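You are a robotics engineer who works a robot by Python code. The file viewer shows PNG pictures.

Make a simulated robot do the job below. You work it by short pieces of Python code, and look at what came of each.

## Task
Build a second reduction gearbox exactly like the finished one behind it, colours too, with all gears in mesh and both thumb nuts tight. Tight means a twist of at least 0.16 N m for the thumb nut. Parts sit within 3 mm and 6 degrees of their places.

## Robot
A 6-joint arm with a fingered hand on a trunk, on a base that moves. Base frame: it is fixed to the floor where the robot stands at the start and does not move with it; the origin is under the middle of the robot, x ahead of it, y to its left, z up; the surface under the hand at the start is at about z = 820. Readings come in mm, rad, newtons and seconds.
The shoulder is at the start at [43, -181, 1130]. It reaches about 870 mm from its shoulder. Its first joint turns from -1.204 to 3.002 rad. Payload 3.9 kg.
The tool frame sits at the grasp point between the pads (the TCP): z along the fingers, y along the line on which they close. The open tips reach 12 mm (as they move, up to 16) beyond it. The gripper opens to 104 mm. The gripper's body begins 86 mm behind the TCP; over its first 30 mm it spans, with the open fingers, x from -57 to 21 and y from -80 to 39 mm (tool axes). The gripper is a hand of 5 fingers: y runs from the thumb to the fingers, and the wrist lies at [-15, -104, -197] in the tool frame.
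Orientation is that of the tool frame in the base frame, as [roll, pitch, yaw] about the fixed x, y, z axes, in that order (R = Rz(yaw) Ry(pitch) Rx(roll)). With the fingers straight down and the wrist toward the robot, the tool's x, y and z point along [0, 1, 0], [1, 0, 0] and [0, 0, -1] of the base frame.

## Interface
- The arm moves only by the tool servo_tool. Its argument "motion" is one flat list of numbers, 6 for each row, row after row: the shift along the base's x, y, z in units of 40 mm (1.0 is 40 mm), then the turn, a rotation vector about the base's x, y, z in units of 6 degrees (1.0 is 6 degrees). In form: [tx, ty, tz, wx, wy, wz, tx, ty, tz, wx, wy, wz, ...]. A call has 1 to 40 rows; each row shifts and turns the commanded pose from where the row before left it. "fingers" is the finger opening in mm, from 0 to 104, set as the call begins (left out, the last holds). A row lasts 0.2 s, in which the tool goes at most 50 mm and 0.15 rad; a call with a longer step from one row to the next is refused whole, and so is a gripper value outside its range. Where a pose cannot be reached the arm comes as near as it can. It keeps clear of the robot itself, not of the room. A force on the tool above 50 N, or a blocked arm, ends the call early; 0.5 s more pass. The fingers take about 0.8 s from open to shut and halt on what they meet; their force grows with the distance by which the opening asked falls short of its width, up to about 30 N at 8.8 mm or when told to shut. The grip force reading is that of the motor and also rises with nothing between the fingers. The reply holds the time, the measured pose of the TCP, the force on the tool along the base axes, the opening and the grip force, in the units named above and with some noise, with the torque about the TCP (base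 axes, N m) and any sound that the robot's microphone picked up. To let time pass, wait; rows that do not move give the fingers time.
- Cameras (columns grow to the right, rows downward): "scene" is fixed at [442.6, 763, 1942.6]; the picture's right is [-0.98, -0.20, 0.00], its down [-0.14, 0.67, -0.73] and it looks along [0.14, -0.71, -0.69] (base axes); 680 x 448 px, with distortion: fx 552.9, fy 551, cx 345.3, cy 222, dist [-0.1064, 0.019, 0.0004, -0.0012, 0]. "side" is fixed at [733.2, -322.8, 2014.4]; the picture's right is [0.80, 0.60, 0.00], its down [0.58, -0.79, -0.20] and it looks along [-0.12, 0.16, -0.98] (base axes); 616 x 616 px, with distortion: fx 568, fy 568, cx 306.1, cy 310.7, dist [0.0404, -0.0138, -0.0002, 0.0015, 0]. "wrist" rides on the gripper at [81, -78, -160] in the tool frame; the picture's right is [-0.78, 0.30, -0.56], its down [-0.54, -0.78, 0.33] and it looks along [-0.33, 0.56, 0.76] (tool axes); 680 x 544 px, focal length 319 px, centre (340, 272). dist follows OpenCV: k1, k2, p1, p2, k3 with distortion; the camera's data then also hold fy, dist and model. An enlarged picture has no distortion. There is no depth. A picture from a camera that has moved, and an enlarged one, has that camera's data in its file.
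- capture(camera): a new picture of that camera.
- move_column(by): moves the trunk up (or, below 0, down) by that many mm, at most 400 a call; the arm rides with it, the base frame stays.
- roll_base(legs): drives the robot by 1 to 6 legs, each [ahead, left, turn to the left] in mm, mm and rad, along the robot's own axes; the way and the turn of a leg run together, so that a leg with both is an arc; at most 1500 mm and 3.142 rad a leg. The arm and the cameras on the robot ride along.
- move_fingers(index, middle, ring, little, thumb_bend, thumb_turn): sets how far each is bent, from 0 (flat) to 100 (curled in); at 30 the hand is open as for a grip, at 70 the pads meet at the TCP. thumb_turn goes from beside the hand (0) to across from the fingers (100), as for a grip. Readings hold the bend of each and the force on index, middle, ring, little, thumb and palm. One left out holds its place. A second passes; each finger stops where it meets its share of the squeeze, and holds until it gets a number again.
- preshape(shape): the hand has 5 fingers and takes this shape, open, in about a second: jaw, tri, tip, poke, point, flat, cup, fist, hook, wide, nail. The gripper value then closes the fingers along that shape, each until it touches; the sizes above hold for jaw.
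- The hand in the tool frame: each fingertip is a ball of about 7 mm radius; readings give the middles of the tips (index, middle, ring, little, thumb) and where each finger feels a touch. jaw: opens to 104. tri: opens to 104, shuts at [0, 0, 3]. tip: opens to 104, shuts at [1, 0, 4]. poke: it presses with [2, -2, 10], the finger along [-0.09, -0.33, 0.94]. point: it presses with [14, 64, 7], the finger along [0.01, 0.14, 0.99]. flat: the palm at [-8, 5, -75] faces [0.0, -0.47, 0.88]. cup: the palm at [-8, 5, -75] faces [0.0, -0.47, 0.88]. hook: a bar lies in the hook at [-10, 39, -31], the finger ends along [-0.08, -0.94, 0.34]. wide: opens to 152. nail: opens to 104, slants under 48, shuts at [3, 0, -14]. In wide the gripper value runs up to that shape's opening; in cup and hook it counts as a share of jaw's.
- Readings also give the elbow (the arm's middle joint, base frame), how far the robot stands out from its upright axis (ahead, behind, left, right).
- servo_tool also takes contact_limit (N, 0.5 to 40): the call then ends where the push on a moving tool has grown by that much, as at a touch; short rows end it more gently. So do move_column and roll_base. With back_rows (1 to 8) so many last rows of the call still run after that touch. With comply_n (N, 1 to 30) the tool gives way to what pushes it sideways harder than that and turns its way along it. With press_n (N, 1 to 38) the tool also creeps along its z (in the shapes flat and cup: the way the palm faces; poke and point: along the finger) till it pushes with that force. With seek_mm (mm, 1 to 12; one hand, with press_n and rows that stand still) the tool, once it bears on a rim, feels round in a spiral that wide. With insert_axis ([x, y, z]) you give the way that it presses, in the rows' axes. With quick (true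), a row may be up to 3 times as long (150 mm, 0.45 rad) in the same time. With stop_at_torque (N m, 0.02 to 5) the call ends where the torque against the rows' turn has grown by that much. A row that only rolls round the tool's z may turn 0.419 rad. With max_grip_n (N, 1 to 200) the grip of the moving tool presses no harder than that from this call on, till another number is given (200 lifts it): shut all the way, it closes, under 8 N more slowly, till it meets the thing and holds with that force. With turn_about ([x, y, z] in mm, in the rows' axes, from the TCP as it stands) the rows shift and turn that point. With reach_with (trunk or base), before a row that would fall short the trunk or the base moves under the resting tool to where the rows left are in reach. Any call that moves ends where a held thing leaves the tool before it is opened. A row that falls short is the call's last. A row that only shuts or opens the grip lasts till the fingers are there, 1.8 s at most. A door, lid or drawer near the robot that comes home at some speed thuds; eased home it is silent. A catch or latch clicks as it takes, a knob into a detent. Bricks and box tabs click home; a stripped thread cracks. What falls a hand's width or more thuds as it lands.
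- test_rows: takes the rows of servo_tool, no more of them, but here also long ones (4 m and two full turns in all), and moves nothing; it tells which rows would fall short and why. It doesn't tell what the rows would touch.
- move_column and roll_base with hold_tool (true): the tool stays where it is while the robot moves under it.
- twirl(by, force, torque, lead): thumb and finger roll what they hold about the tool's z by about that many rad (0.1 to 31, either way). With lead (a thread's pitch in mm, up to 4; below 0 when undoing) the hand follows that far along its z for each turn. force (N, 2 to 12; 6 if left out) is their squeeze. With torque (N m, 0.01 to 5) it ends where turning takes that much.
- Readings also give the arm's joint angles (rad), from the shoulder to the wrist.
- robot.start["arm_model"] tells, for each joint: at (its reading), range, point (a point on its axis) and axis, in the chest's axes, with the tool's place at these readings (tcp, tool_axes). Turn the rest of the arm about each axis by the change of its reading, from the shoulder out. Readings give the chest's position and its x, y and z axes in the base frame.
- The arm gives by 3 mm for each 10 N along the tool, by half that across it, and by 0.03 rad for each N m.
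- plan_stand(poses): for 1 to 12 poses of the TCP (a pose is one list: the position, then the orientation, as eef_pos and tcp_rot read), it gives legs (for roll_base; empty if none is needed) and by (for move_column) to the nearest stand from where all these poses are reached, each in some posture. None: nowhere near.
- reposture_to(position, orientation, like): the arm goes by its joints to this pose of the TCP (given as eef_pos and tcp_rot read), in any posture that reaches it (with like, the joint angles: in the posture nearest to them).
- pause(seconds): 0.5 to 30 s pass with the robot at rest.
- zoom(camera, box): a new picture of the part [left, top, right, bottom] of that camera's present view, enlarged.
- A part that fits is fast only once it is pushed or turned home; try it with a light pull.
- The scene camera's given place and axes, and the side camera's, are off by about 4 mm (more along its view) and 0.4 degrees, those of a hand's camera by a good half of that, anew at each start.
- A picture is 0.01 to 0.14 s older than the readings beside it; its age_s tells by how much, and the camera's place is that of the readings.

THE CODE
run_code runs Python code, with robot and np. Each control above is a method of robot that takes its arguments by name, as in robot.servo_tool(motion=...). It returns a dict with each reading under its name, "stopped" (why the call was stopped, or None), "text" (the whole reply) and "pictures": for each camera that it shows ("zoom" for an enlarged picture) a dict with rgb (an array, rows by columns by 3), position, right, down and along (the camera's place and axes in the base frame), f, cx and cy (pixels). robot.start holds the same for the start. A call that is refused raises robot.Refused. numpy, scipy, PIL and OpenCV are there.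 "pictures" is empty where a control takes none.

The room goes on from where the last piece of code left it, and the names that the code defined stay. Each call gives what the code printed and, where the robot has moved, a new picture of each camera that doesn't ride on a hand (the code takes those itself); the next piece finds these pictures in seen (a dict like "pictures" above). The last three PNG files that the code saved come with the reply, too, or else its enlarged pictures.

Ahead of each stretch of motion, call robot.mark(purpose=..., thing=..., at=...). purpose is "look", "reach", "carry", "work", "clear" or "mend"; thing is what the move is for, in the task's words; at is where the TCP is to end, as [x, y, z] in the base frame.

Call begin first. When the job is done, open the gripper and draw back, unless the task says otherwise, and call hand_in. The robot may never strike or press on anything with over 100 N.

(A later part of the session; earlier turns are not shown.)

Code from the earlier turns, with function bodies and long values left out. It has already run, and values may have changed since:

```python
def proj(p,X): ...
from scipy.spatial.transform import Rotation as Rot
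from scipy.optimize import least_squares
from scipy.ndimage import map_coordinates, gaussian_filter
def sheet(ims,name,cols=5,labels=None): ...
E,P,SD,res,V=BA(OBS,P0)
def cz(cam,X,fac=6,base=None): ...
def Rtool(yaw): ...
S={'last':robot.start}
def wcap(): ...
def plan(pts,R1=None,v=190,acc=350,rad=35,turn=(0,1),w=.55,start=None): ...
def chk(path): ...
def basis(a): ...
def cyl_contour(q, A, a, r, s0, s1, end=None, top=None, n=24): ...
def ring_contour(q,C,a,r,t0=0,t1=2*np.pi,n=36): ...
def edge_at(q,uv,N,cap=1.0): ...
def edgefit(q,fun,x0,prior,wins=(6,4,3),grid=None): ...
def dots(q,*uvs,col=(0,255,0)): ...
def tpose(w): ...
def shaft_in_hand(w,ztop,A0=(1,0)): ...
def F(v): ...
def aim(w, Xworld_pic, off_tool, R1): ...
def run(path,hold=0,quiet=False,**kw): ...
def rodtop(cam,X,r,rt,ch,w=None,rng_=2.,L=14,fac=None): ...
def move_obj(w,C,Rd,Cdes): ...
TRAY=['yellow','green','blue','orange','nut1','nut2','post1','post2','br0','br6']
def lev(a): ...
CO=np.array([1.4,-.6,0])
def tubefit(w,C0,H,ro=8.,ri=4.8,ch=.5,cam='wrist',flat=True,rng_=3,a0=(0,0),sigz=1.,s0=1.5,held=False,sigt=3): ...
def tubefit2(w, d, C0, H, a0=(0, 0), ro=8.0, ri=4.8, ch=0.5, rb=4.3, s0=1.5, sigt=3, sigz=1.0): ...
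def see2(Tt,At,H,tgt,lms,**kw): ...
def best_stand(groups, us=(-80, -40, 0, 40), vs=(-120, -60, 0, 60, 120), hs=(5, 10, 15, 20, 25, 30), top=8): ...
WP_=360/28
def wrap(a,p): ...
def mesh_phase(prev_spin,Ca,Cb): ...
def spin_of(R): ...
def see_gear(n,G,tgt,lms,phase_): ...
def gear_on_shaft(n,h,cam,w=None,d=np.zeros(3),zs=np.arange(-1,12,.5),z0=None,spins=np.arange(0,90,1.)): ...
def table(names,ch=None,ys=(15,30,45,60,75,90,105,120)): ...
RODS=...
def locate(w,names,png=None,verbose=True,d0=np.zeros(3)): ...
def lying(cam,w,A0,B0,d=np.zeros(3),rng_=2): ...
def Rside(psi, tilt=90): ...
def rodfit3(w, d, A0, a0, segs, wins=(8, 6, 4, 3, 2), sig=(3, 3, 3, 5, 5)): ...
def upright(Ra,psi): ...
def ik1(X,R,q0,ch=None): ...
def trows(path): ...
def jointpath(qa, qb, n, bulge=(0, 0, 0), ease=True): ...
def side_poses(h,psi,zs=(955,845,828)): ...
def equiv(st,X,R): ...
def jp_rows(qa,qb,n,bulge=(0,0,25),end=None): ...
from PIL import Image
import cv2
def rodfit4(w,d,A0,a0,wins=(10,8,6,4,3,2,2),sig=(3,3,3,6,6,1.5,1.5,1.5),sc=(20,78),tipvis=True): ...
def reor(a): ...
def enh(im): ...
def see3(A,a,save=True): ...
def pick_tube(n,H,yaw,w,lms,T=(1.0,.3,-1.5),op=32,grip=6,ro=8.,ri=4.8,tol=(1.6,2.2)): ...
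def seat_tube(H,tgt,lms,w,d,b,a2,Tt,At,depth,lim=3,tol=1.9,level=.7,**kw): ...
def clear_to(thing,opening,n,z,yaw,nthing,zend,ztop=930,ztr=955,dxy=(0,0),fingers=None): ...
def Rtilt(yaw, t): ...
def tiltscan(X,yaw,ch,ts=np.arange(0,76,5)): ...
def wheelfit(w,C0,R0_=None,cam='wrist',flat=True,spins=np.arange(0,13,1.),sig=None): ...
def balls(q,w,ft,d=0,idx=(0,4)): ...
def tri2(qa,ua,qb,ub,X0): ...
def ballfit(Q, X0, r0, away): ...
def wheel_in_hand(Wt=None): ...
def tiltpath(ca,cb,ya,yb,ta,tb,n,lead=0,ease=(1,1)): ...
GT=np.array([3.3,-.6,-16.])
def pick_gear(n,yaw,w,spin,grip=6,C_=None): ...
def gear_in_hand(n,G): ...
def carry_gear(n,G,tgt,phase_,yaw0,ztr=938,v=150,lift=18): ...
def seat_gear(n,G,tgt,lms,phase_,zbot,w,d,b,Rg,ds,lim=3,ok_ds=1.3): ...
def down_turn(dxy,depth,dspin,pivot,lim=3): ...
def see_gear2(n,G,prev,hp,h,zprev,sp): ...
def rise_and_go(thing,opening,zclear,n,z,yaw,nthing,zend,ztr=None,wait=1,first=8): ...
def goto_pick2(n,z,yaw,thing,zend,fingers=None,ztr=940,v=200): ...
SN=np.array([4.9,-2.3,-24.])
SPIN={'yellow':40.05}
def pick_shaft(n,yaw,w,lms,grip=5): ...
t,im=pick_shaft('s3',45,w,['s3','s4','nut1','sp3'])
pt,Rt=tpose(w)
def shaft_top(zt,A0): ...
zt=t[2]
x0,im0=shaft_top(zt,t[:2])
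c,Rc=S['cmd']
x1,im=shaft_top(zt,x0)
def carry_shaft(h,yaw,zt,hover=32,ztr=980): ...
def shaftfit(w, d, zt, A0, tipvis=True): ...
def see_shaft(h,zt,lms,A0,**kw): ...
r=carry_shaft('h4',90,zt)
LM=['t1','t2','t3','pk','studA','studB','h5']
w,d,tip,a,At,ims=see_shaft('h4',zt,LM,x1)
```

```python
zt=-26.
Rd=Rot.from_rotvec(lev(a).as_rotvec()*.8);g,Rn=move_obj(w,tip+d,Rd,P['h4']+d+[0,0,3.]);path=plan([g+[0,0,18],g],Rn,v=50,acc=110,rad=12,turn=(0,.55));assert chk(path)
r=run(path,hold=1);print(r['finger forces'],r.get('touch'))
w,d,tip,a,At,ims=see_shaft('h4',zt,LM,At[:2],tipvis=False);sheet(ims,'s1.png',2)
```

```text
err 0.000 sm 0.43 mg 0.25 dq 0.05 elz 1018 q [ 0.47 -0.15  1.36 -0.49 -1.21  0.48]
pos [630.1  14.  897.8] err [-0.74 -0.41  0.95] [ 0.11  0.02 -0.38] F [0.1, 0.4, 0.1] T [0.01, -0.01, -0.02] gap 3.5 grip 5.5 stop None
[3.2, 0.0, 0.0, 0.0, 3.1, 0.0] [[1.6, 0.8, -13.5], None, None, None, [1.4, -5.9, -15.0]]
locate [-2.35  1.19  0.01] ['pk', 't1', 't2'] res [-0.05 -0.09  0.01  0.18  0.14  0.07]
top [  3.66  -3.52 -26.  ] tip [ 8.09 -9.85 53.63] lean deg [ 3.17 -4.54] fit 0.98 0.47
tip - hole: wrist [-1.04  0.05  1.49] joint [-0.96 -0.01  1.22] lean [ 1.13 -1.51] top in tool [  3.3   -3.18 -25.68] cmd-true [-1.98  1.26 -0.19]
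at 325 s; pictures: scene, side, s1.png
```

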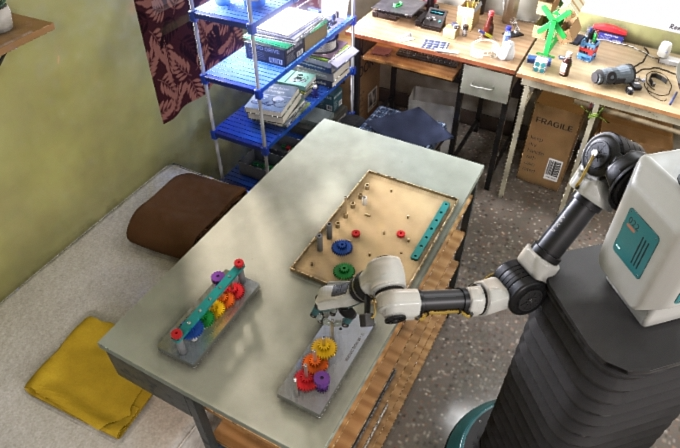

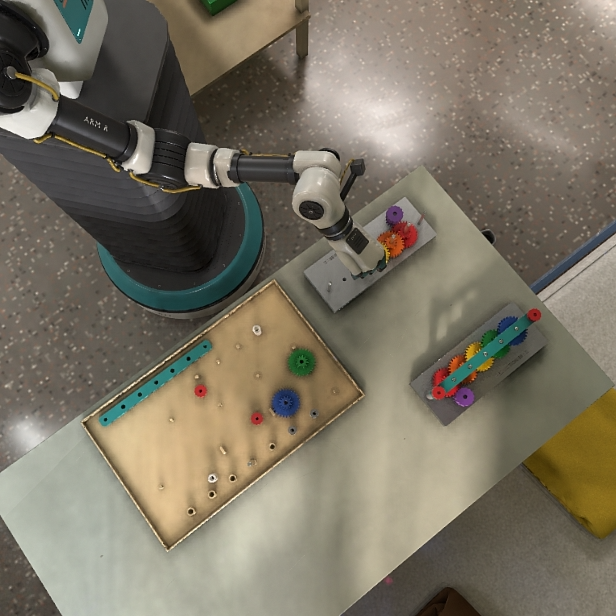

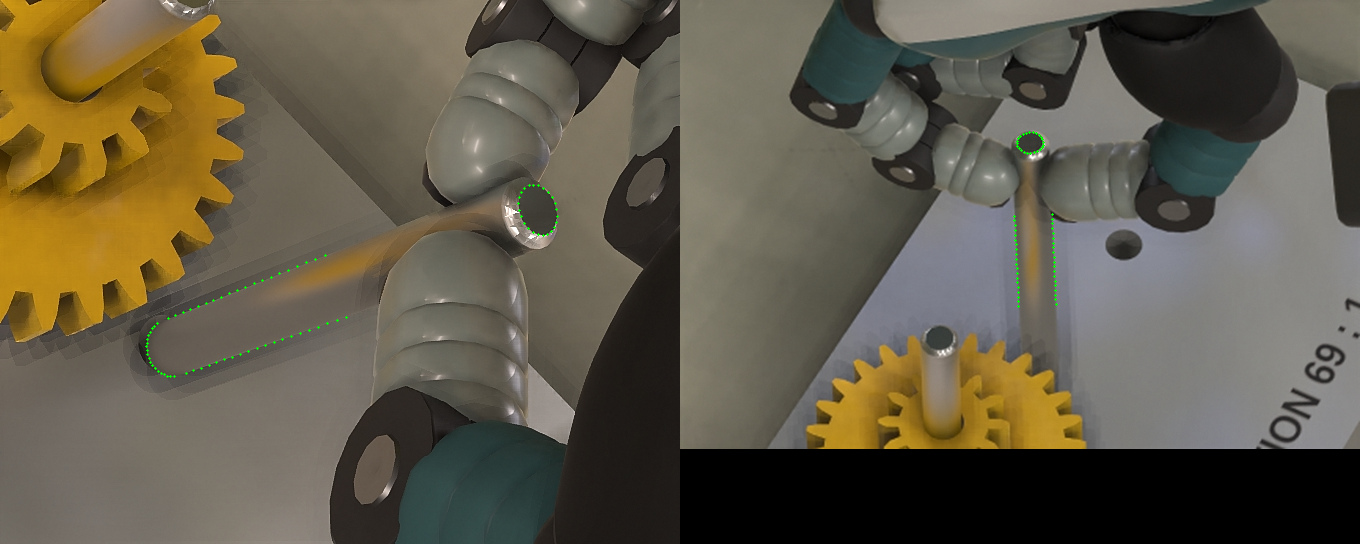

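```python
def push_shaft(h,tip,a,At,lms,lim=2):
    e=tip-P[h];c,Rc=S['cmd'];d0=np.r_[-e[:2]*.75,0];sh=np.r_[-a[:2]*68,0]-np.r_[e[:2]*.25,0];H=e[2]
    prof=[(0,H*.15),(0,H*.5+.3),(0,H+1),(0,H+2.5),(.25,H+4),(.6,H+6),(1,H+8.5),(1,H+11),(1,H+13),(1,H+14.5),(1,H+16)]
    r=run([(c+d0+sh*f-[0,0,z],Rc) for f,z in prof],contact_limit=lim);print(r['finger forces'],r.get('touch'))
    w=wcap();d=locate(w,lms);pt,Rt=tpose(w);print('top if not slipped',pt+Rt.apply(At)-d-P[h]);x1,im=shaft_top(At[2],At[:2]);return [im,cz('scene',P[h]+[0,0,40],10)['rgb']]
ims=push_shaft('h4',tip,a,At,LM);sheet(ims,'s1.png',2)
```

```text
pos [629.9  16.5 882.2] err [-0.55  0.28  2.57] [-0.24 -0.04 -0.21] F [-0.4, -0.3, 1.2] T [0.0, -0.01, 0.02] gap 3.4 grip 5.2 stop stopped in row 11: the force on the tool changed by as much as was asked; the commanded pose now lies on the row's line, as far along as the tool got
[3.6, 0.1, 0.0, 0.0, 3.4, 0.1] [[1.8, 1.0, -12.4], None, None, None, [0.6, -7.4, -15.1]]
locate [-1.87  1.52  1.16] ['pk', 't1', 't2'] res [-0.05 -0.12 -0.11  0.2   0.68  0.11]
top if not slipped [ 0.04 -0.7  66.18]
top [ 3.11 -3.23] 0.65
at 328 s; pictures: scene, side, s1.png
```

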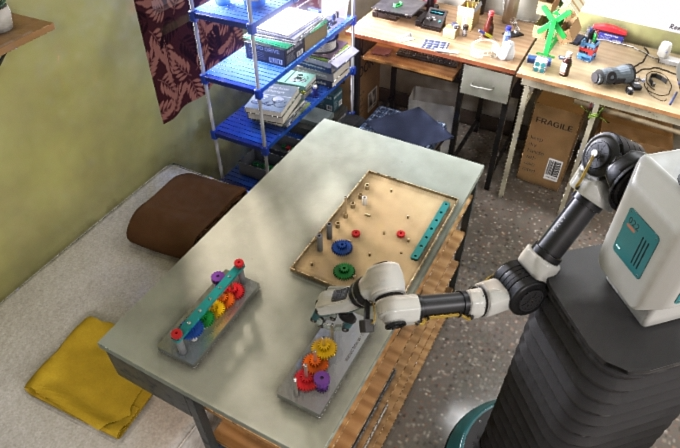

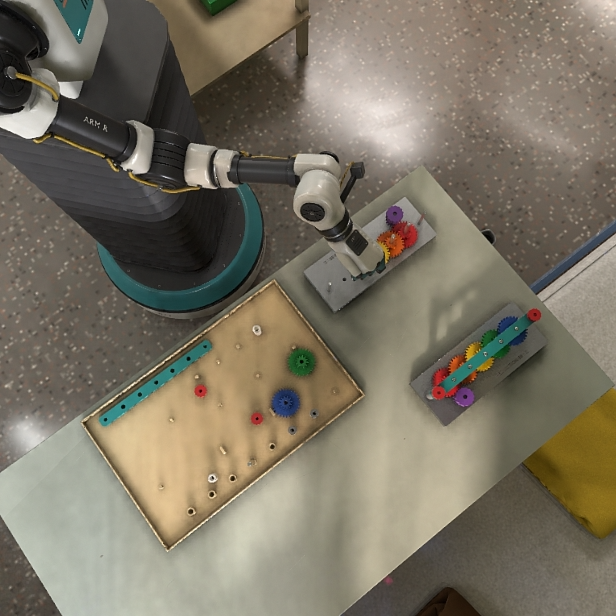

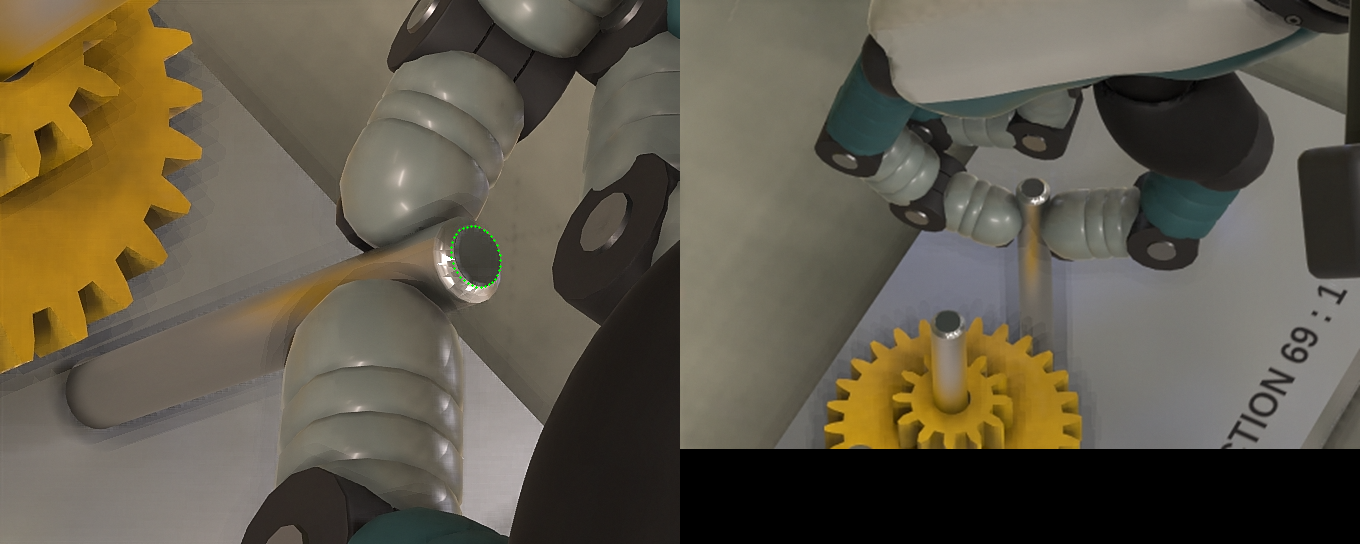

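```python
TN=np.array([4.3,-1.3,-19.5]);S['offt']=np.array([0.,0,0])
c,Rc=S['cmd'];robot.mark(purpose='clear',thing='fourth shaft',at=F(np.r_[c[:2],915]))
r=run([(c,Rc)]+plan([np.r_[c[:2],915]],v=100),fingers=27)
P['_s']=P['sp3']-Rtool(72).apply(TN*[1,1,0])
def goto_pick3(n,z,yaw,thing,zend,ztr=935,via=None,fingers=None,v=200):
    c,Rc=S['cmd'];g=np.r_[P[n][:2],z]+np.r_[S['offt'][:2],0];robot.mark(purpose='reach',thing=thing,at=F(np.r_[P[n][:2],zend]))
    u=(c-g)[:2]/np.linalg.norm((c-g)[:2]);pts=[np.r_[c[:2]-u*25,ztr]]+(via or [np.r_[g[:2]+u*40,ztr-10]])+[g]
    path=plan(pts,yaw,rad=[25]+[50]*(len(pts)-2),turn=(.06,.9),v=v);assert chk(path)
    return run(path,**({} if fingers is None else dict(fingers=fingers)))
r=goto_pick3('_s',868,72,'27 mm spacer',833,via=[np.array([625,-400,930.]),np.array([640,-500,905.])])
a_=rodtop('side',np.r_[P['h4'][:2],907],4,2.75,1.25)[0];b_=rodtop('scene',np.r_[P['h4'][:2],907],4,2.75,1.25)[0];P['t4']=(a_+b_)/2;print(a_-P['h4'],b_-P['h4'])
w=wcap();Image.fromarray(cz('wrist',P['sp3'],2.5,w)['rgb']).save('s1.png')
```

```text
pos [629.8  17.5 914.6] err [-0.1  1.  -0.4] [-0.24 -0.04 -0.21] F [-0.1, -0.3, -0.1] T [0.02, 0.0, -0.03] gap 27.6 grip 0.1 stop None
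err 0.000 sm 0.13 mg 0.25 dq 0.16 elz 1000 q [-0.02  1.02  1.2   0.69 -0.79  0.63]
pos [ 643.6 -507.   869.7] err [-0.08  0.77  1.7 ] [-0.04  0.05 -0.15] F [0.3, -0.4, 0.2] T [0.02, -0.01, 0.01] gap 27.6 grip 0.1 stop None
[ 0.12  0.1  65.82] [-0.2  -0.01 65.82]
at 334 s; pictures: scene, side, s1.png
```

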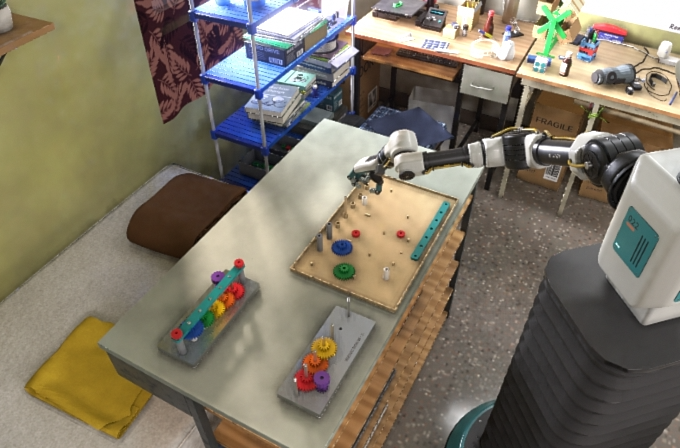

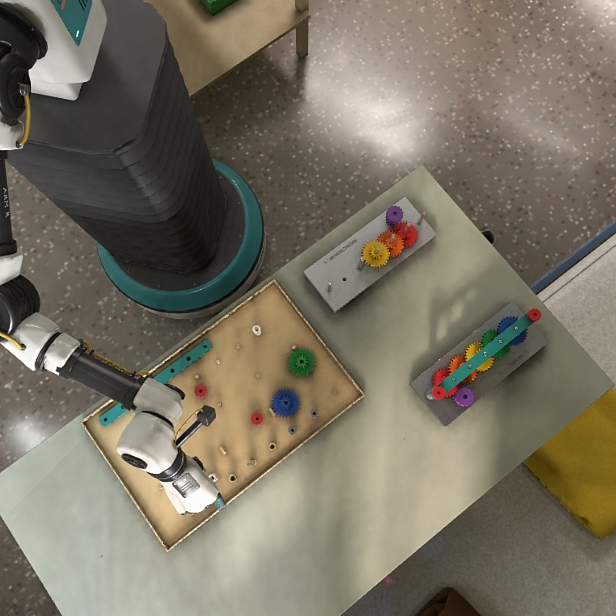

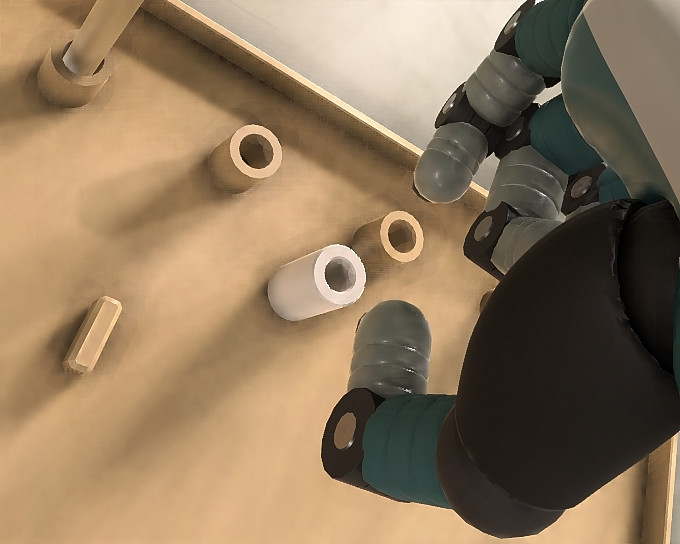

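```python
def fingermask(q,w,d=0,tri_=True):
    pt,Rt=tpose(w);pt=pt-d;ft=np.array(S['last']['fingertips']);mk=np.zeros(q['rgb'].shape[:2],np.uint8);nl=S['last']['shape']=='nail'
    for i,sg,rad in((0,1,6.6 if nl else 7.0),(4,-1,7.6))+(((1,1,6.),) if S['last']['shape']=='tri' else ()):
        for s in np.linspace(0,1.6,9):
            X=pt+Rt.apply(ft[i]+CO+s*(np.array([0,sg*14,-7]) if nl else np.array([0,sg*8,-13])));uv=proj(q,X);rp=(rad+s*.8)*q['f']/np.linalg.norm(X-q['position'])*1.03
            cv2.circle(mk,(int(uv[0]),int(uv[1])),int(rp),1,-1)
    return mk>0
def pick_tube(n,H,yaw,w,lms,T=TN,grip=5.5,ro=8.,ri=4.8,tol=(1.6,2.5),sink=0):
    R1=Rtool(yaw);T=np.array(T);d=locate(w,lms);C_,a,e,im=tubefit(w,P[n]+d,H,ro,ri,held=True);g=aim(w,C_,T,R1);c=S['cmd'][0]
    L=c[2]-g[2];path=plan([g+[0,0,min(20,L*.55)],g],R1,v=70,acc=200,rad=10,turn=(0,.6));assert chk(path)
    run(path,hold=1)
    for k in range(2):
        w=wcap();pt,Rt=tpose(w);C_,a,e,im=tubefit(w,C_,H,ro,ri,held=True,sigz=.5);t=Rt.inv().apply(C_-pt);print('top in tool',t,round(e,2))
        if abs(t[0]-T[0])<tol[0] and abs(t[1]-T[1])<tol[1] and abs(t[2]-T[2])<2.5:break
        if k==1:return None,im
        g=S['cmd'][0]+.8*(aim(w,C_,T,R1)-S['cmd'][0]);run([(g,R1)],hold=1)
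    r=run([],hold=4,fingers=0,max_grip_n=grip);print(r['finger forces'],r['touch'],r['fingertips'])
    w=wcap();pt,Rt=tpose(w);C2,a,e,im=tubefit(w,C_,H,ro,ri,flat=False,held=True,sigz=.5);t=Rt.inv().apply(C2-pt);print('held',t,np.degrees(a[:2]),round(e,2))
    return (t,Rt.inv().apply(a)),im
G,im=pick_tube('sp3',27,72,w,['sp3','s4','nut1']);Image.fromarray(im).save('s1.png')
```

```text
locate [ 0.45  0.59 -1.08] ['sp3', 'nut1'] res [-0.13 -0.01  0.12  0.02]
err 0.000 sm 0.20 mg 1.06 dq 0.04 elz 1097 q [ 0.06  0.91  1.09  0.62 -0.75  0.55]
pos [ 644.2 -506.1  831.6] err [-0.23  0.09  0.05] [-0.04  0.05 -0.15] F [0.5, -1.1, 0.2] T [0.0, 0.0, -0.01] gap 27.6 grip 0.0 stop None
top in tool [  4.31  -1.46 -20.82] 0.44
pos [ 644.2 -507.2  833. ] err [-0.23 -1.01  1.45] [-0.08 -0.07 -0.15] F [-0.09, -0.09, 0.44] T [-0.01, -0.01, 0.0] gap 10.5 grip 5.6 stop None
[5.9, 0.0, 0.0, 0.1, 5.9, 0.0] [[3.2, 6.9, -12.4], None, None, None, [2.9, -9.4, -14.8]] [[3.2, 12.0, -12.7], [-8.5, -2.7, -57.6], [-24.1, -6.1, -64.0], [-35.9, -7.2, -69.0], [3.1, -14.3, -15.4]]
held [  4.7   -1.11 -20.58] [ 1.93 -1.28] 0.43
at 338 s; pictures: scene, side, s1.png
```

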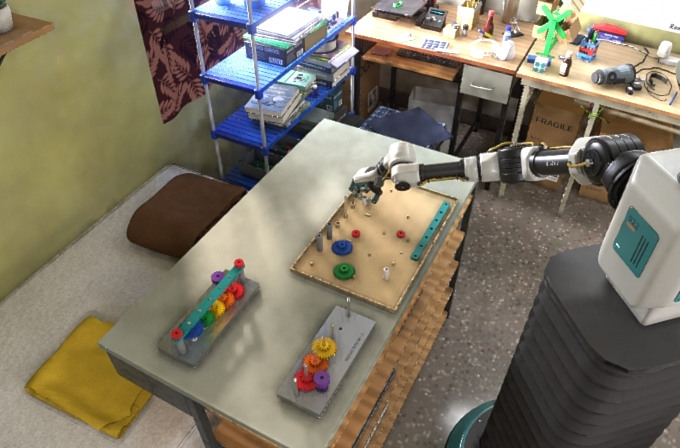

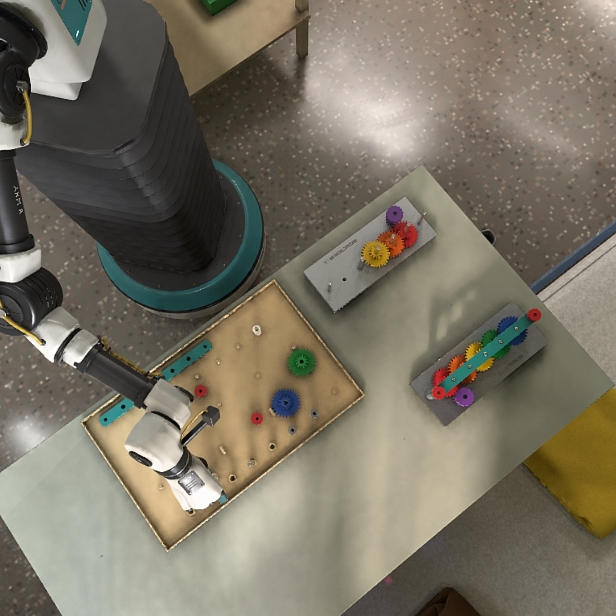

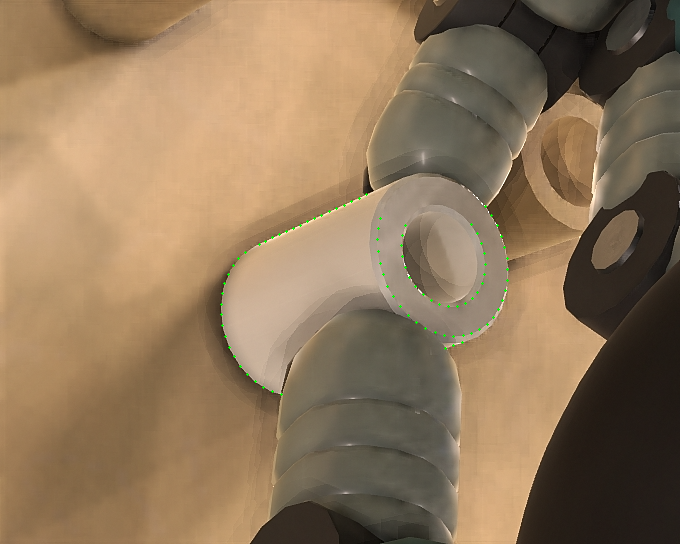

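```python
def carry_tube(thing,G,H,tgt,yaw,via,ztr=940,gap=7,zend=850,v=170):
    c,Rc=S['cmd'];Rp=Rtool(yaw);g=tgt+[0,0,H+gap]-Rp.apply(G[0])+S['off'];ztr=max(ztr,g[2]+14)
    path=plan(via+[np.r_[g[:2],ztr],g],Rp,v=v,acc=260,rad=[25]+[50]*(len(via)-1)+[ztr-g[2]],turn=(.12,.88));assert chk(path)
    robot.mark(purpose='carry',thing=thing,at=F(np.r_[g[:2],zend]))
    r=run(path,hold=1);print(r['finger forces'],r.get('touch'));return r
S['off']=np.array([-2.4,1.3,0.]);c,Rc=S['cmd']
r=carry_tube('27 mm spacer',G,27,P['t4'],76,[np.r_[c[:2],885],np.array([622,-410,938.])])
w,d,b,a2,Tt,At,ims=see2(G[0],G[1],27,P['t4'],LM);sheet(ims,'s1.png',2)
```

```text
err 0.000 sm 0.12 mg 0.21 dq 0.16 elz 1004 q [ 0.55 -0.19  1.32 -0.59 -1.37  0.71]
pos [622.7  13.4 919.8] err [-2.24 -2.55 -0.62] [-0.28  0.28 -0.37] F [0.1, 0.5, -0.2] T [0.02, -0.02, 0.01] gap 9.9 grip 5.6 stop None
[5.3, 0.1, 0.0, 0.1, 5.3, 0.1] [[3.0, 6.7, -12.8], None, None, None, [3.4, -7.6, -15.3]]
locate [-1.32  1.28  1.74] ['pk', 'h5', 't1', 't2'] res [-0.24 -0.13  0.2  -0.04 -0.35  0.3   0.52  0.24]
top in tool [  4.96  -1.48 -21.11] bottom - target [-4.43 -1.74  6.58] lean [ 3.05 -0.83] fit 0.94 cmd-true [0.45 3.81 0.98]
at 342 s; pictures: scene, side, s1.png
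```

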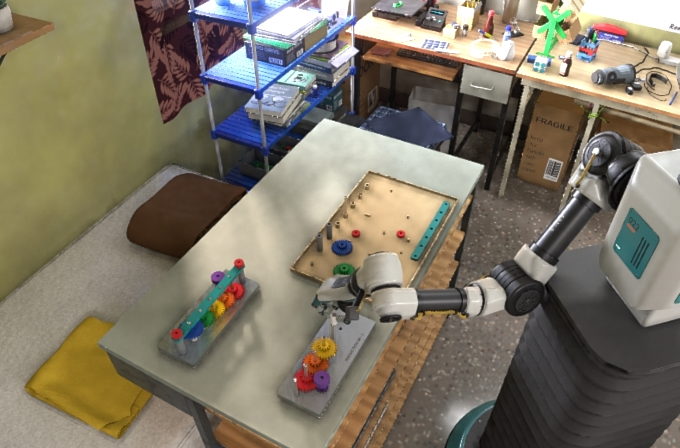

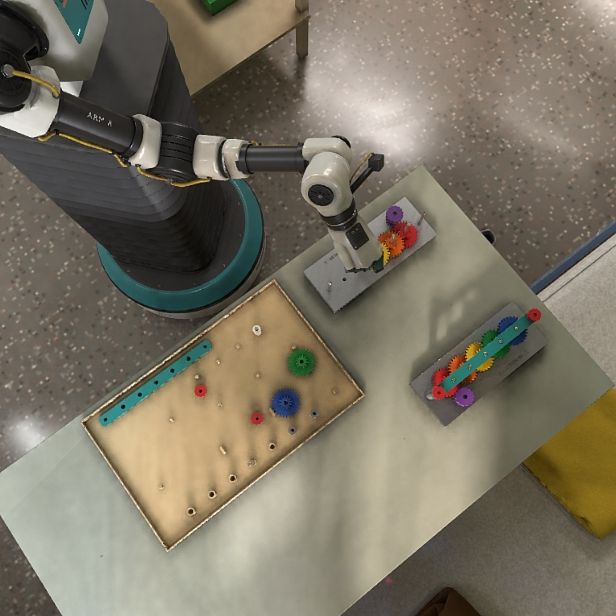

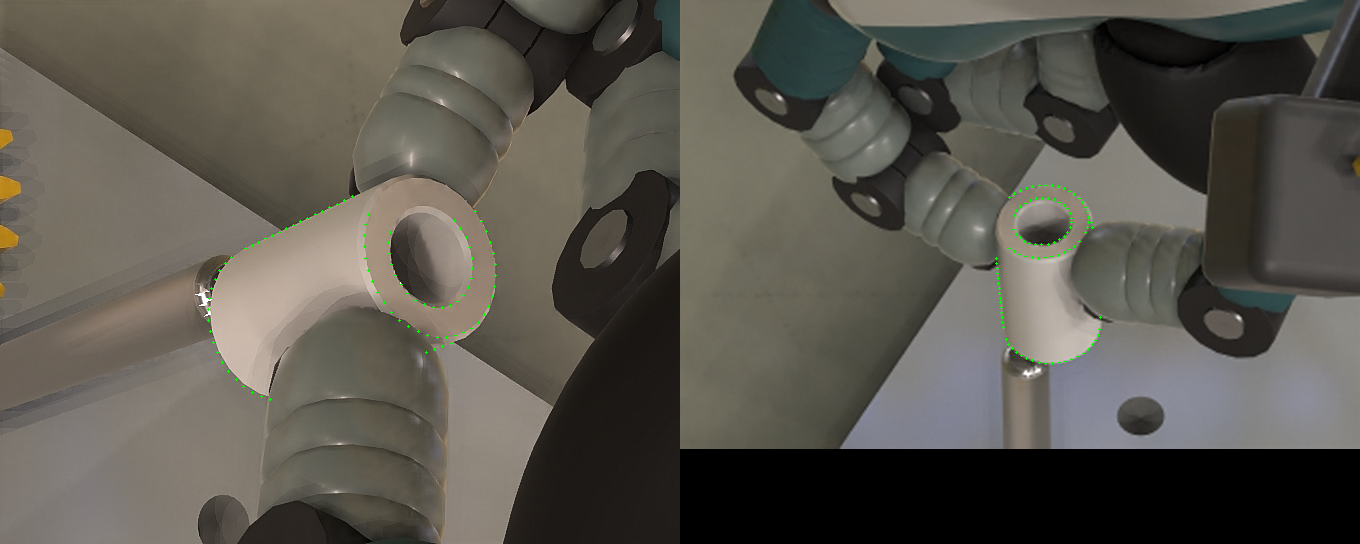

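```python
o,ims,ok=seat_tube(27,P['t4'],LM,w,d,b,a2,Tt,At,907-844,lim=2.5);print(ok);sheet(ims,'s1.png',2)
```

```text
err 0.000 sm 0.43 mg 0.22 dq 0.03 elz 1030 q [ 0.54 -0.19  1.32 -0.62 -1.33  0.73]
pos [626.8  17.7 917. ] err [-2.34 -0.05  0.55] [-0.23  0.06 -0.25] F [-0.3, 0.0, -0.8] T [-0.02, -0.01, 0.01] gap 9.9 grip 5.6 stop None
locate [-2.16  1.59  0.6 ] ['pk', 't1', 't2'] res [-0.07 -0.1  -0.07  0.22  0.69  0.07]
top in tool [  5.05  -1.57 -21.49] bottom - target [0.56 1.57 4.04] lean [0.41 0.21] fit 0.67 cmd-true [-0.05  2.18 -0.2 ]
pos [628.1  16.7 850.6] err [-0.68 -0.03  1.19] [-0.23  0.06 -0.25] F [-1.1, 0.5, 0.2] T [-0.01, 0.02, 0.0] gap 9.9 grip 4.7 stop None
[5.3, 0.1, 0.1, 0.1, 5.8, 0.0] [[3.0, 7.4, -13.4], None, None, None, [3.0, -8.7, -14.6]]
locate [-2.06  2.33  0.15] ['pk', 't1', 't2', 't3'] res [ 0.01 -0.07 -0.04  0.25  0.68  0.01 -0.36 -0.02]
bottom z 843.9243398713777
True
at 347 s; pictures: scene, side, s1.png
```

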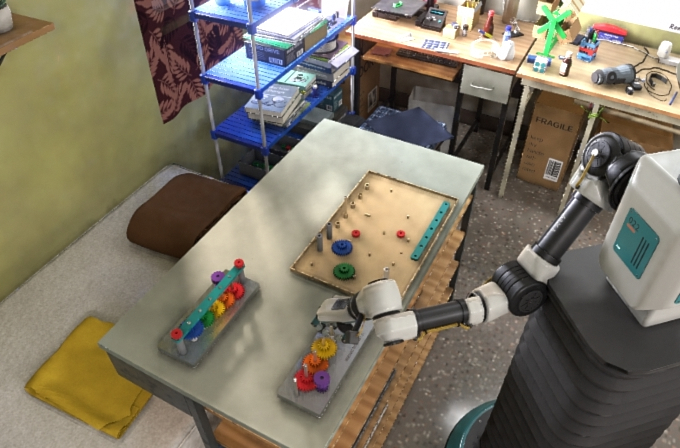

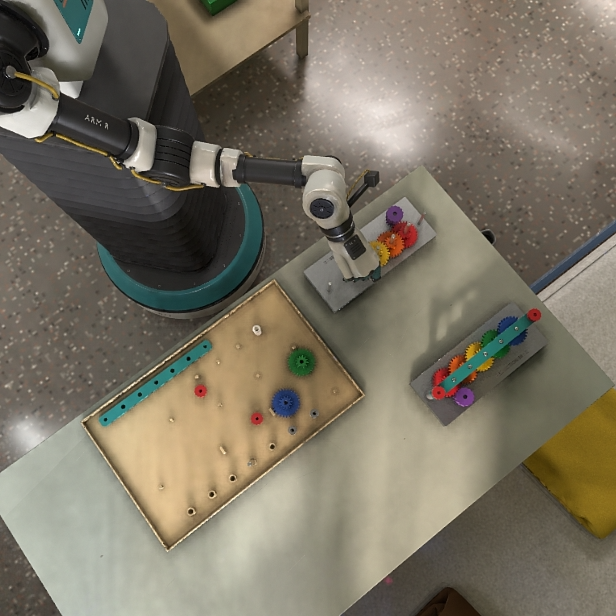

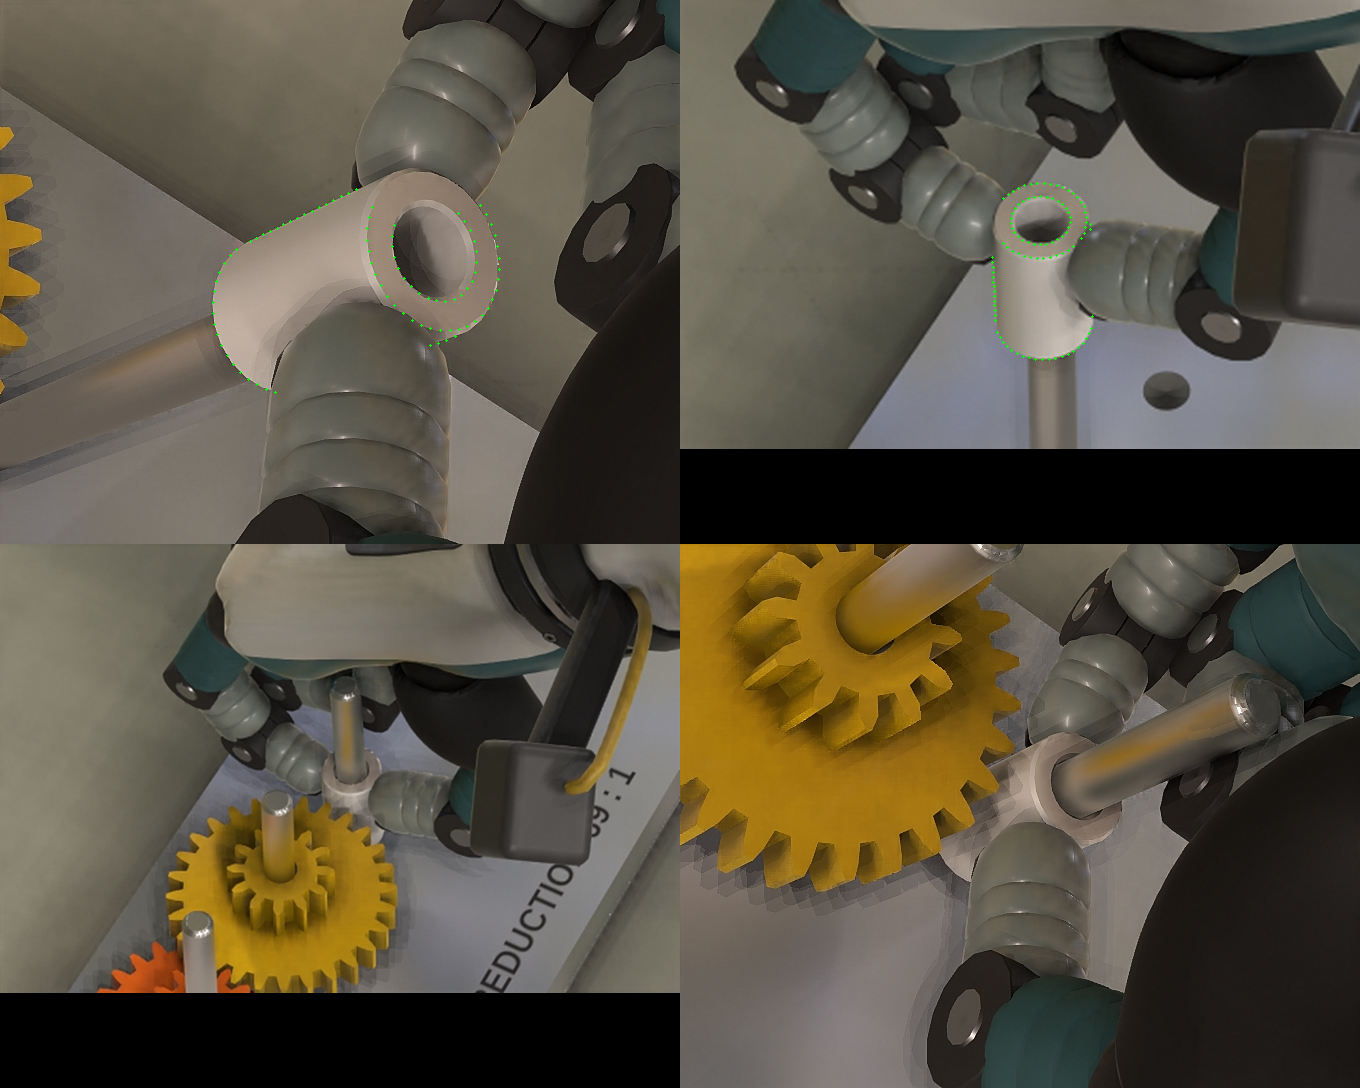

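```python
def upd_tops(names=('t1','t2','t3','t4','t5')):
    for n in names:
        if n in P:
            a_,ea,_,_=rodtop('side',P[n],*RODS[n]);b_,eb,_,_=rodtop('scene',P[n],*RODS[n]);print(n,(a_-P['h'+n[1]])[:2],(b_-P['h'+n[1]])[:2],round(ea,2),round(eb,2))
            if np.linalg.norm(a_-b_)<.8:P[n]=(a_+b_)/2
c,Rc=S['cmd'];robot.mark(purpose='clear',thing='27 mm spacer',at=F(np.r_[c[:2],915]))
r=run([(c,Rc)]+plan([np.r_[c[:2],915]],v=100),fingers=37)
P['_s']=P['green']-Rtool(103.6).apply(GT*[1,1,0]);S['offt']=np.array([-1.5,1,0])
r=goto_pick3('_s',858,103.6,'green gear',825,ztr=932,via=[np.array([640,-190,925.])])
upd_tops()
C_,a_,e,im=tubefit(None,np.r_[P['h4'][:2],868.2],27,cam='side',rng_=1.5);print(C_,e)
Cy_,sy,im2=gear_on_shaft('yellow','h3','side',z0=877.2,zs=[0],spins=np.arange(34,46,.5));SPIN['yellow']=sy
w=wcap();sheet([im,im2,cz('wrist',P['green'],2.5,w)['rgb']],'s1.png',2)
```

```text
pos [628.9  17.  916.4] err [0.12 0.27 1.4 ] [-0.23  0.06 -0.25] F [-1.1, -0.4, 0.9] T [-0.01, -0.01, 0.03] gap 36.9 grip 0.2 stop None
err 0.000 sm 0.40 mg 0.23 dq 0.19 elz 1005 q [ 0.23  0.52  1.52  0.39 -1.1   0.2 ]
pos [ 645.3 -217.9  857.5] err [-2.18 -1.33 -0.5 ] [-0.19  0.05 -0.53] F [0.0, 0.0, 0.5] T [0.0, -0.01, 0.01] gap 36.9 grip 0.1 stop None
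t1 [-0.1   0.22] [-0.48  0.11] 0.6 0.61
t2 [-0.06  0.23] [-0.18  0.19] 0.59 0.53
t3 [0.33 0.06] [-0.03 -0.05] 0.55 0.75
t4 [ 0.08 -0.05] [-0.28 -0.06] 0.51 0.96
[627.69  19.61 868.21] 0.5535916064415229
yellow side offset [ 0.54 -2.14  5.41] tilt [ 0.04 -0.29] spin 40.02 fit 0.47
at 352 s; pictures: scene, side, s1.png
```

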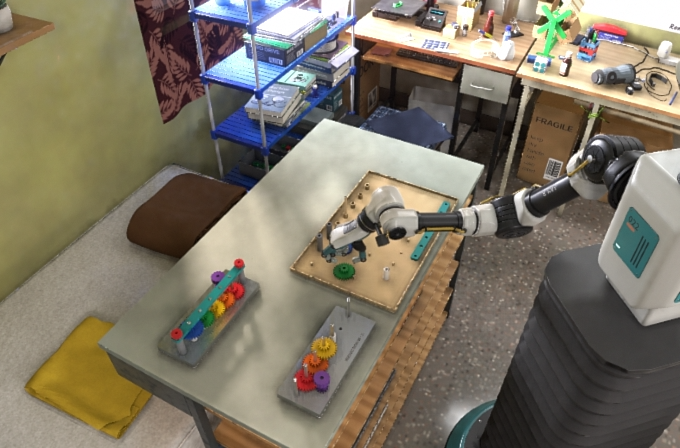

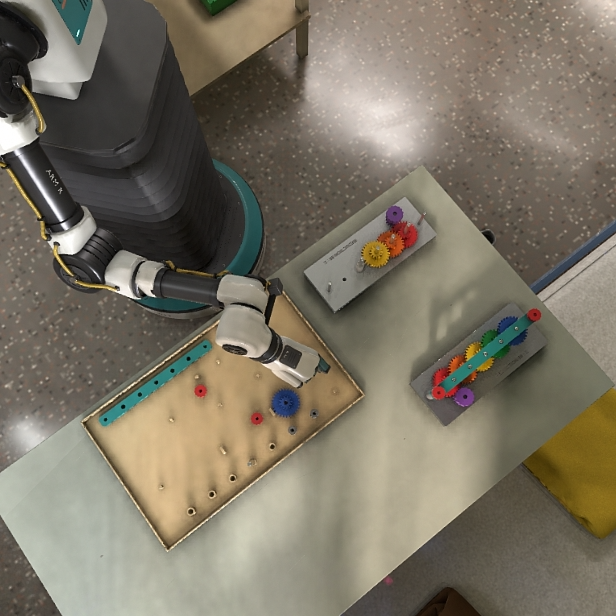

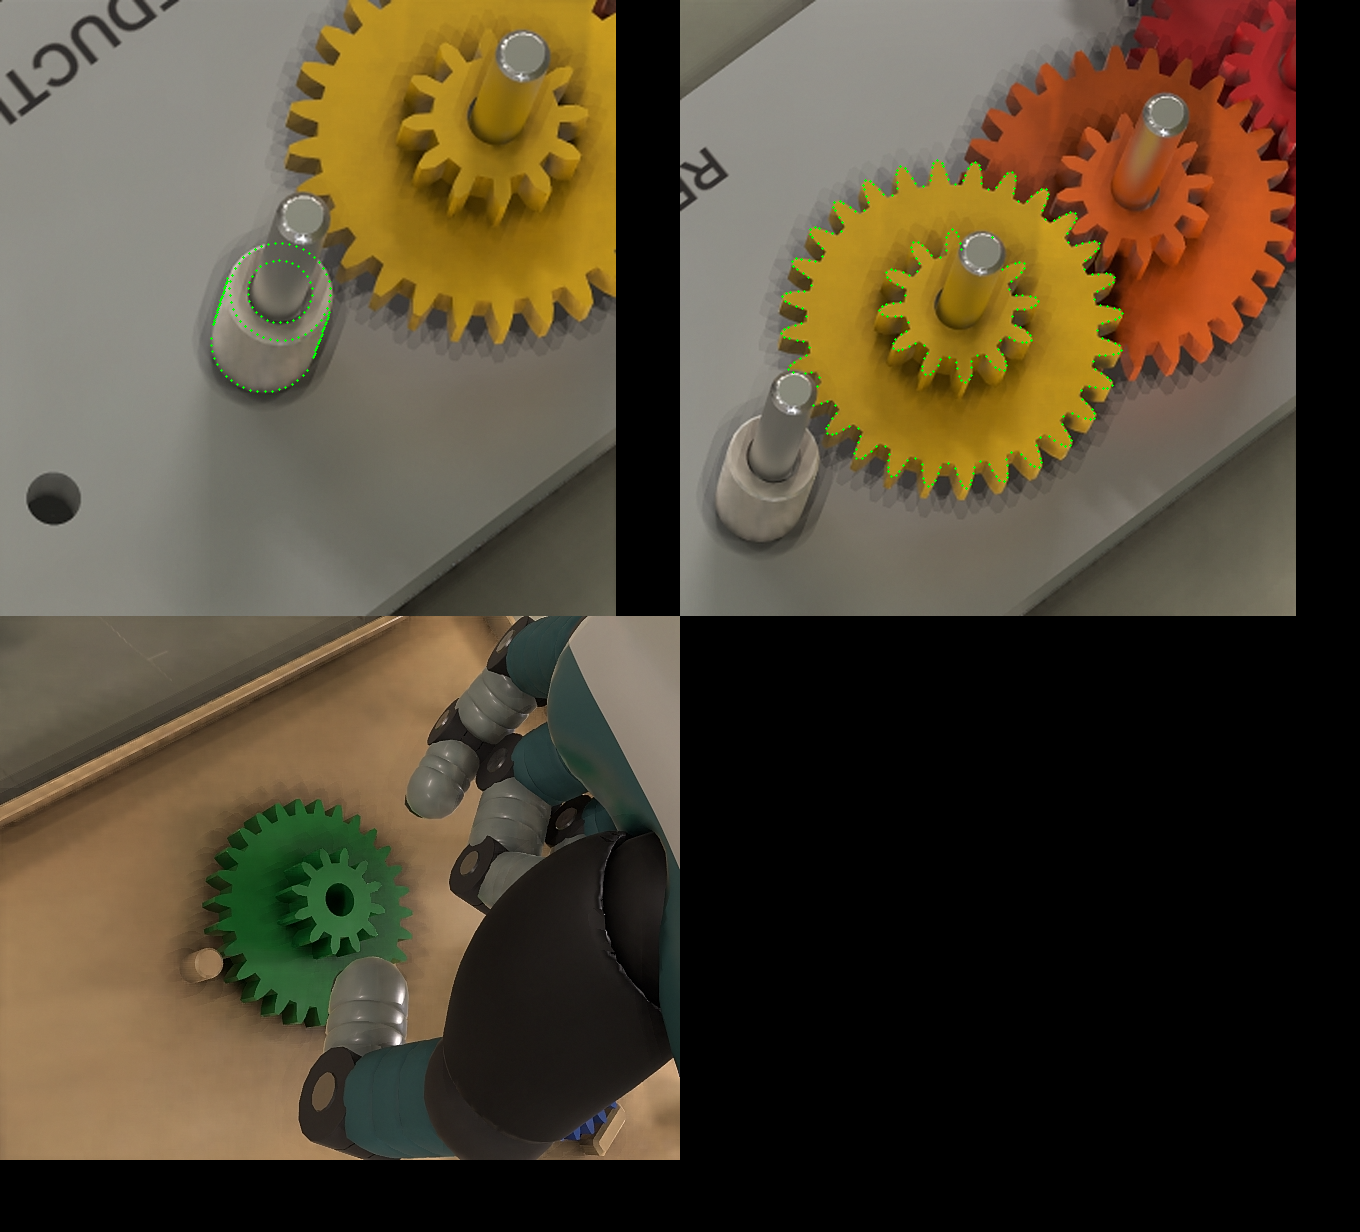

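```python
GT=np.array([3.8,-1.0,-17.5])
G,im=pick_gear('green',103.6,w,None)
sheet([im,cz('scene',P['green']+[0,0,5],13)['rgb']],'s1.png',2)
```

```text
green centre [ 645.35 -214.59  842.96] tilt [-0.21  0.05] spin 88.64 fit 0.5
pos [ 648.3 -215.4  826.1] err [-0.76 -0.17  3.09] [-0.19  0.05 -0.58] F [-0.6, 0.6, 0.0] T [-0.04, -0.04, -0.03] gap 37.0 grip 0.0 stop stopped in row 7: the force on the tool changed by as much as was asked; the commanded pose now lies on the row's line, as far along as the tool got
[0.5, 0.0, 0.0, 0.0, 0.0, 0.1] [[4.7, 22.3, -6.7], None, None, None, None]
green centre [ 645.71 -214.51  843.44] tilt [-0.33 -0.05] spin 88.61 fit 0.45
top in tool [  2.38  -1.33 -17.61]
pos [ 648.5 -215.5  825.8] err [ 0.2 -0.1 -0.3] [-0.17 -0.02 -0.58] F [0.01, -0.03, 2.45] T [0.04, -0.03, -0.01] gap 22.4 grip 4.7 stop None
[6.7, 0.0, 0.0, 0.1, 4.5, 0.0] [[2.6, 13.5, -9.4], None, None, None, [2.1, -15.4, -12.2]] [[2.7, 16.8, -14.6], [-8.7, -3.3, -54.7], [-24.9, -5.9, -61.5], [-36.8, -6.4, -68.3], [2.3, -19.7, -14.6]]
green centre [ 644.6  -212.75  842.47] tilt [-0.36 -0.14] spin 87.73 fit 0.48
held [  4.04  -2.05 -18.03]
at 357 s; pictures: scene, side, s1.png
```

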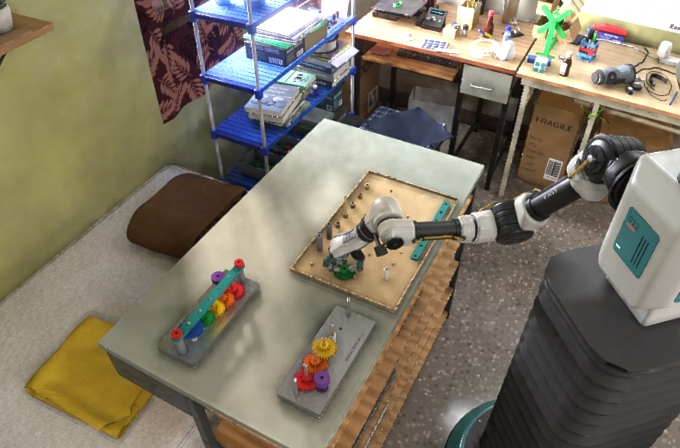

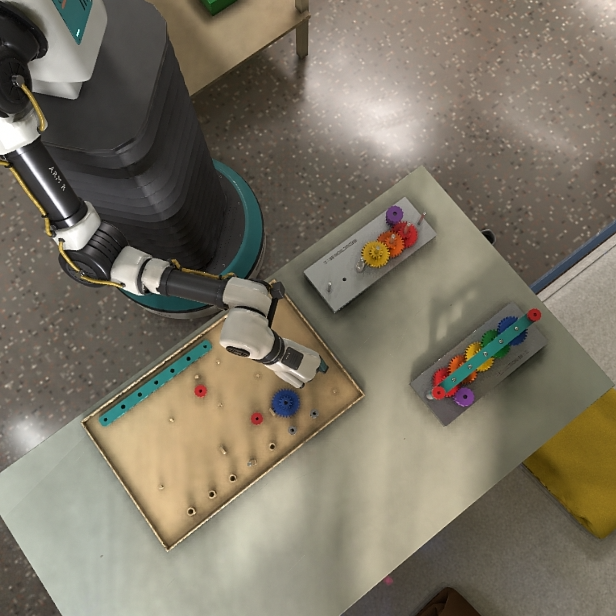

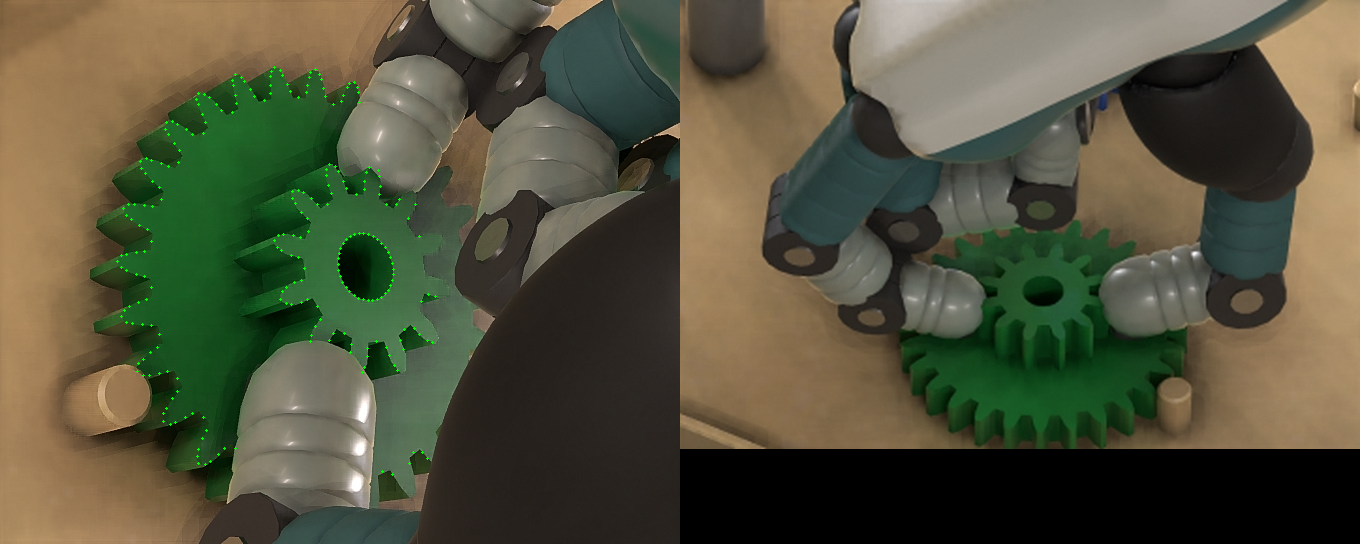

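```python
TRAY.remove('green')
def carry_gear(n,G,tgt,phase_,yaw0,away=(0,0),ztr=938,v=150,via=None):
    c,Rc=S['cmd'];Rp=Rtool(yaw0);Rp=lev(Rp.apply([.04,.012,-1.]))*Rp;Rp=Rot.from_euler('z',wrap(phase_-spin_of(Rp*G[1]),WP_),degrees=True)*Rp
    g=tgt+[0,0,18+6]-Rp.apply(G[0])+S['off'];u=(g-c)*[1,1,0];u/=np.linalg.norm(u);aw=np.r_[away,0]
    pre=[(c+aw*f+[0,0,z],Rc) for f,z in((.6,1),(1,3.5),(1,8),(1,15))];c1=pre[-1][0]
    path=plan([c1+[0,0,14]]+(via or [np.r_[(c1+u*70)[:2],ztr]])+[np.r_[g[:2],ztr],g],Rp,v=v,acc=250,rad=[14]+[50]*len(via or [1])+[ztr-g[2]],turn=(.08,.88),start=pre[-1])
    path=pre+path[1:];assert chk(path);robot.mark(purpose='carry',thing=n+' gear',at=F(np.r_[g[:2],g[2]-40]))
    r=run(path,hold=1);print(r['finger forces'],r.get('touch'));return r
ph=mesh_phase(SPIN['yellow'],P['h3'],P['h4']);print(ph);S['off']=np.array([-2.,2.,.3])
r=carry_gear('green',G,P['t4'],ph,92,away=(1.8,-1.))
w,d,b,Rg,ds,G,ims=see_gear('green',G,P['t4'],LM,ph);sheet(ims,'s1.png',2);print(G[0],G[1].apply([0,0,100.]))
```

```text
4.864525107417652
err 0.000 sm 0.40 mg 0.30 dq 0.09 elz 1012 q [ 0.49 -0.1   1.44 -0.27 -1.29  0.34]
pos [628.6  18.2 911.5] err [ 0.6  -0.18 -1.65] [-0.07  0.07 -0.28] F [-0.2, -0.7, -0.5] T [0.0, 0.01, -0.01] gap 22.4 grip 2.5 stop None
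[2.6, 0.0, 0.0, 0.1, 2.7, 0.0] [[1.8, 12.8, -12.3], None, None, None, [2.4, -14.4, -14.7]]
locate [-2.06  1.25  0.43] ['pk', 't1', 't2'] res [-0.05 -0.1   0.06  0.13  0.09  0.12]
green centre [627.17  21.03 928.09] tilt [1.02 2.7 ] spin 84.14 fit 0.49
green centre [628.41  21.55 931.26] tilt [1.2  2.73] spin 84.18 fit 0.51
bottom - target: wrist [ 1.57 -0.45  2.69] scene [0.7  1.32 6.29] spin to go -2.15 cmd-true [-3.33  1.76  3.48]
[  4.08  -1.51 -17.87] [  8.36   3.4  -99.59]
at 361 s; pictures: scene, side, s1.png
```

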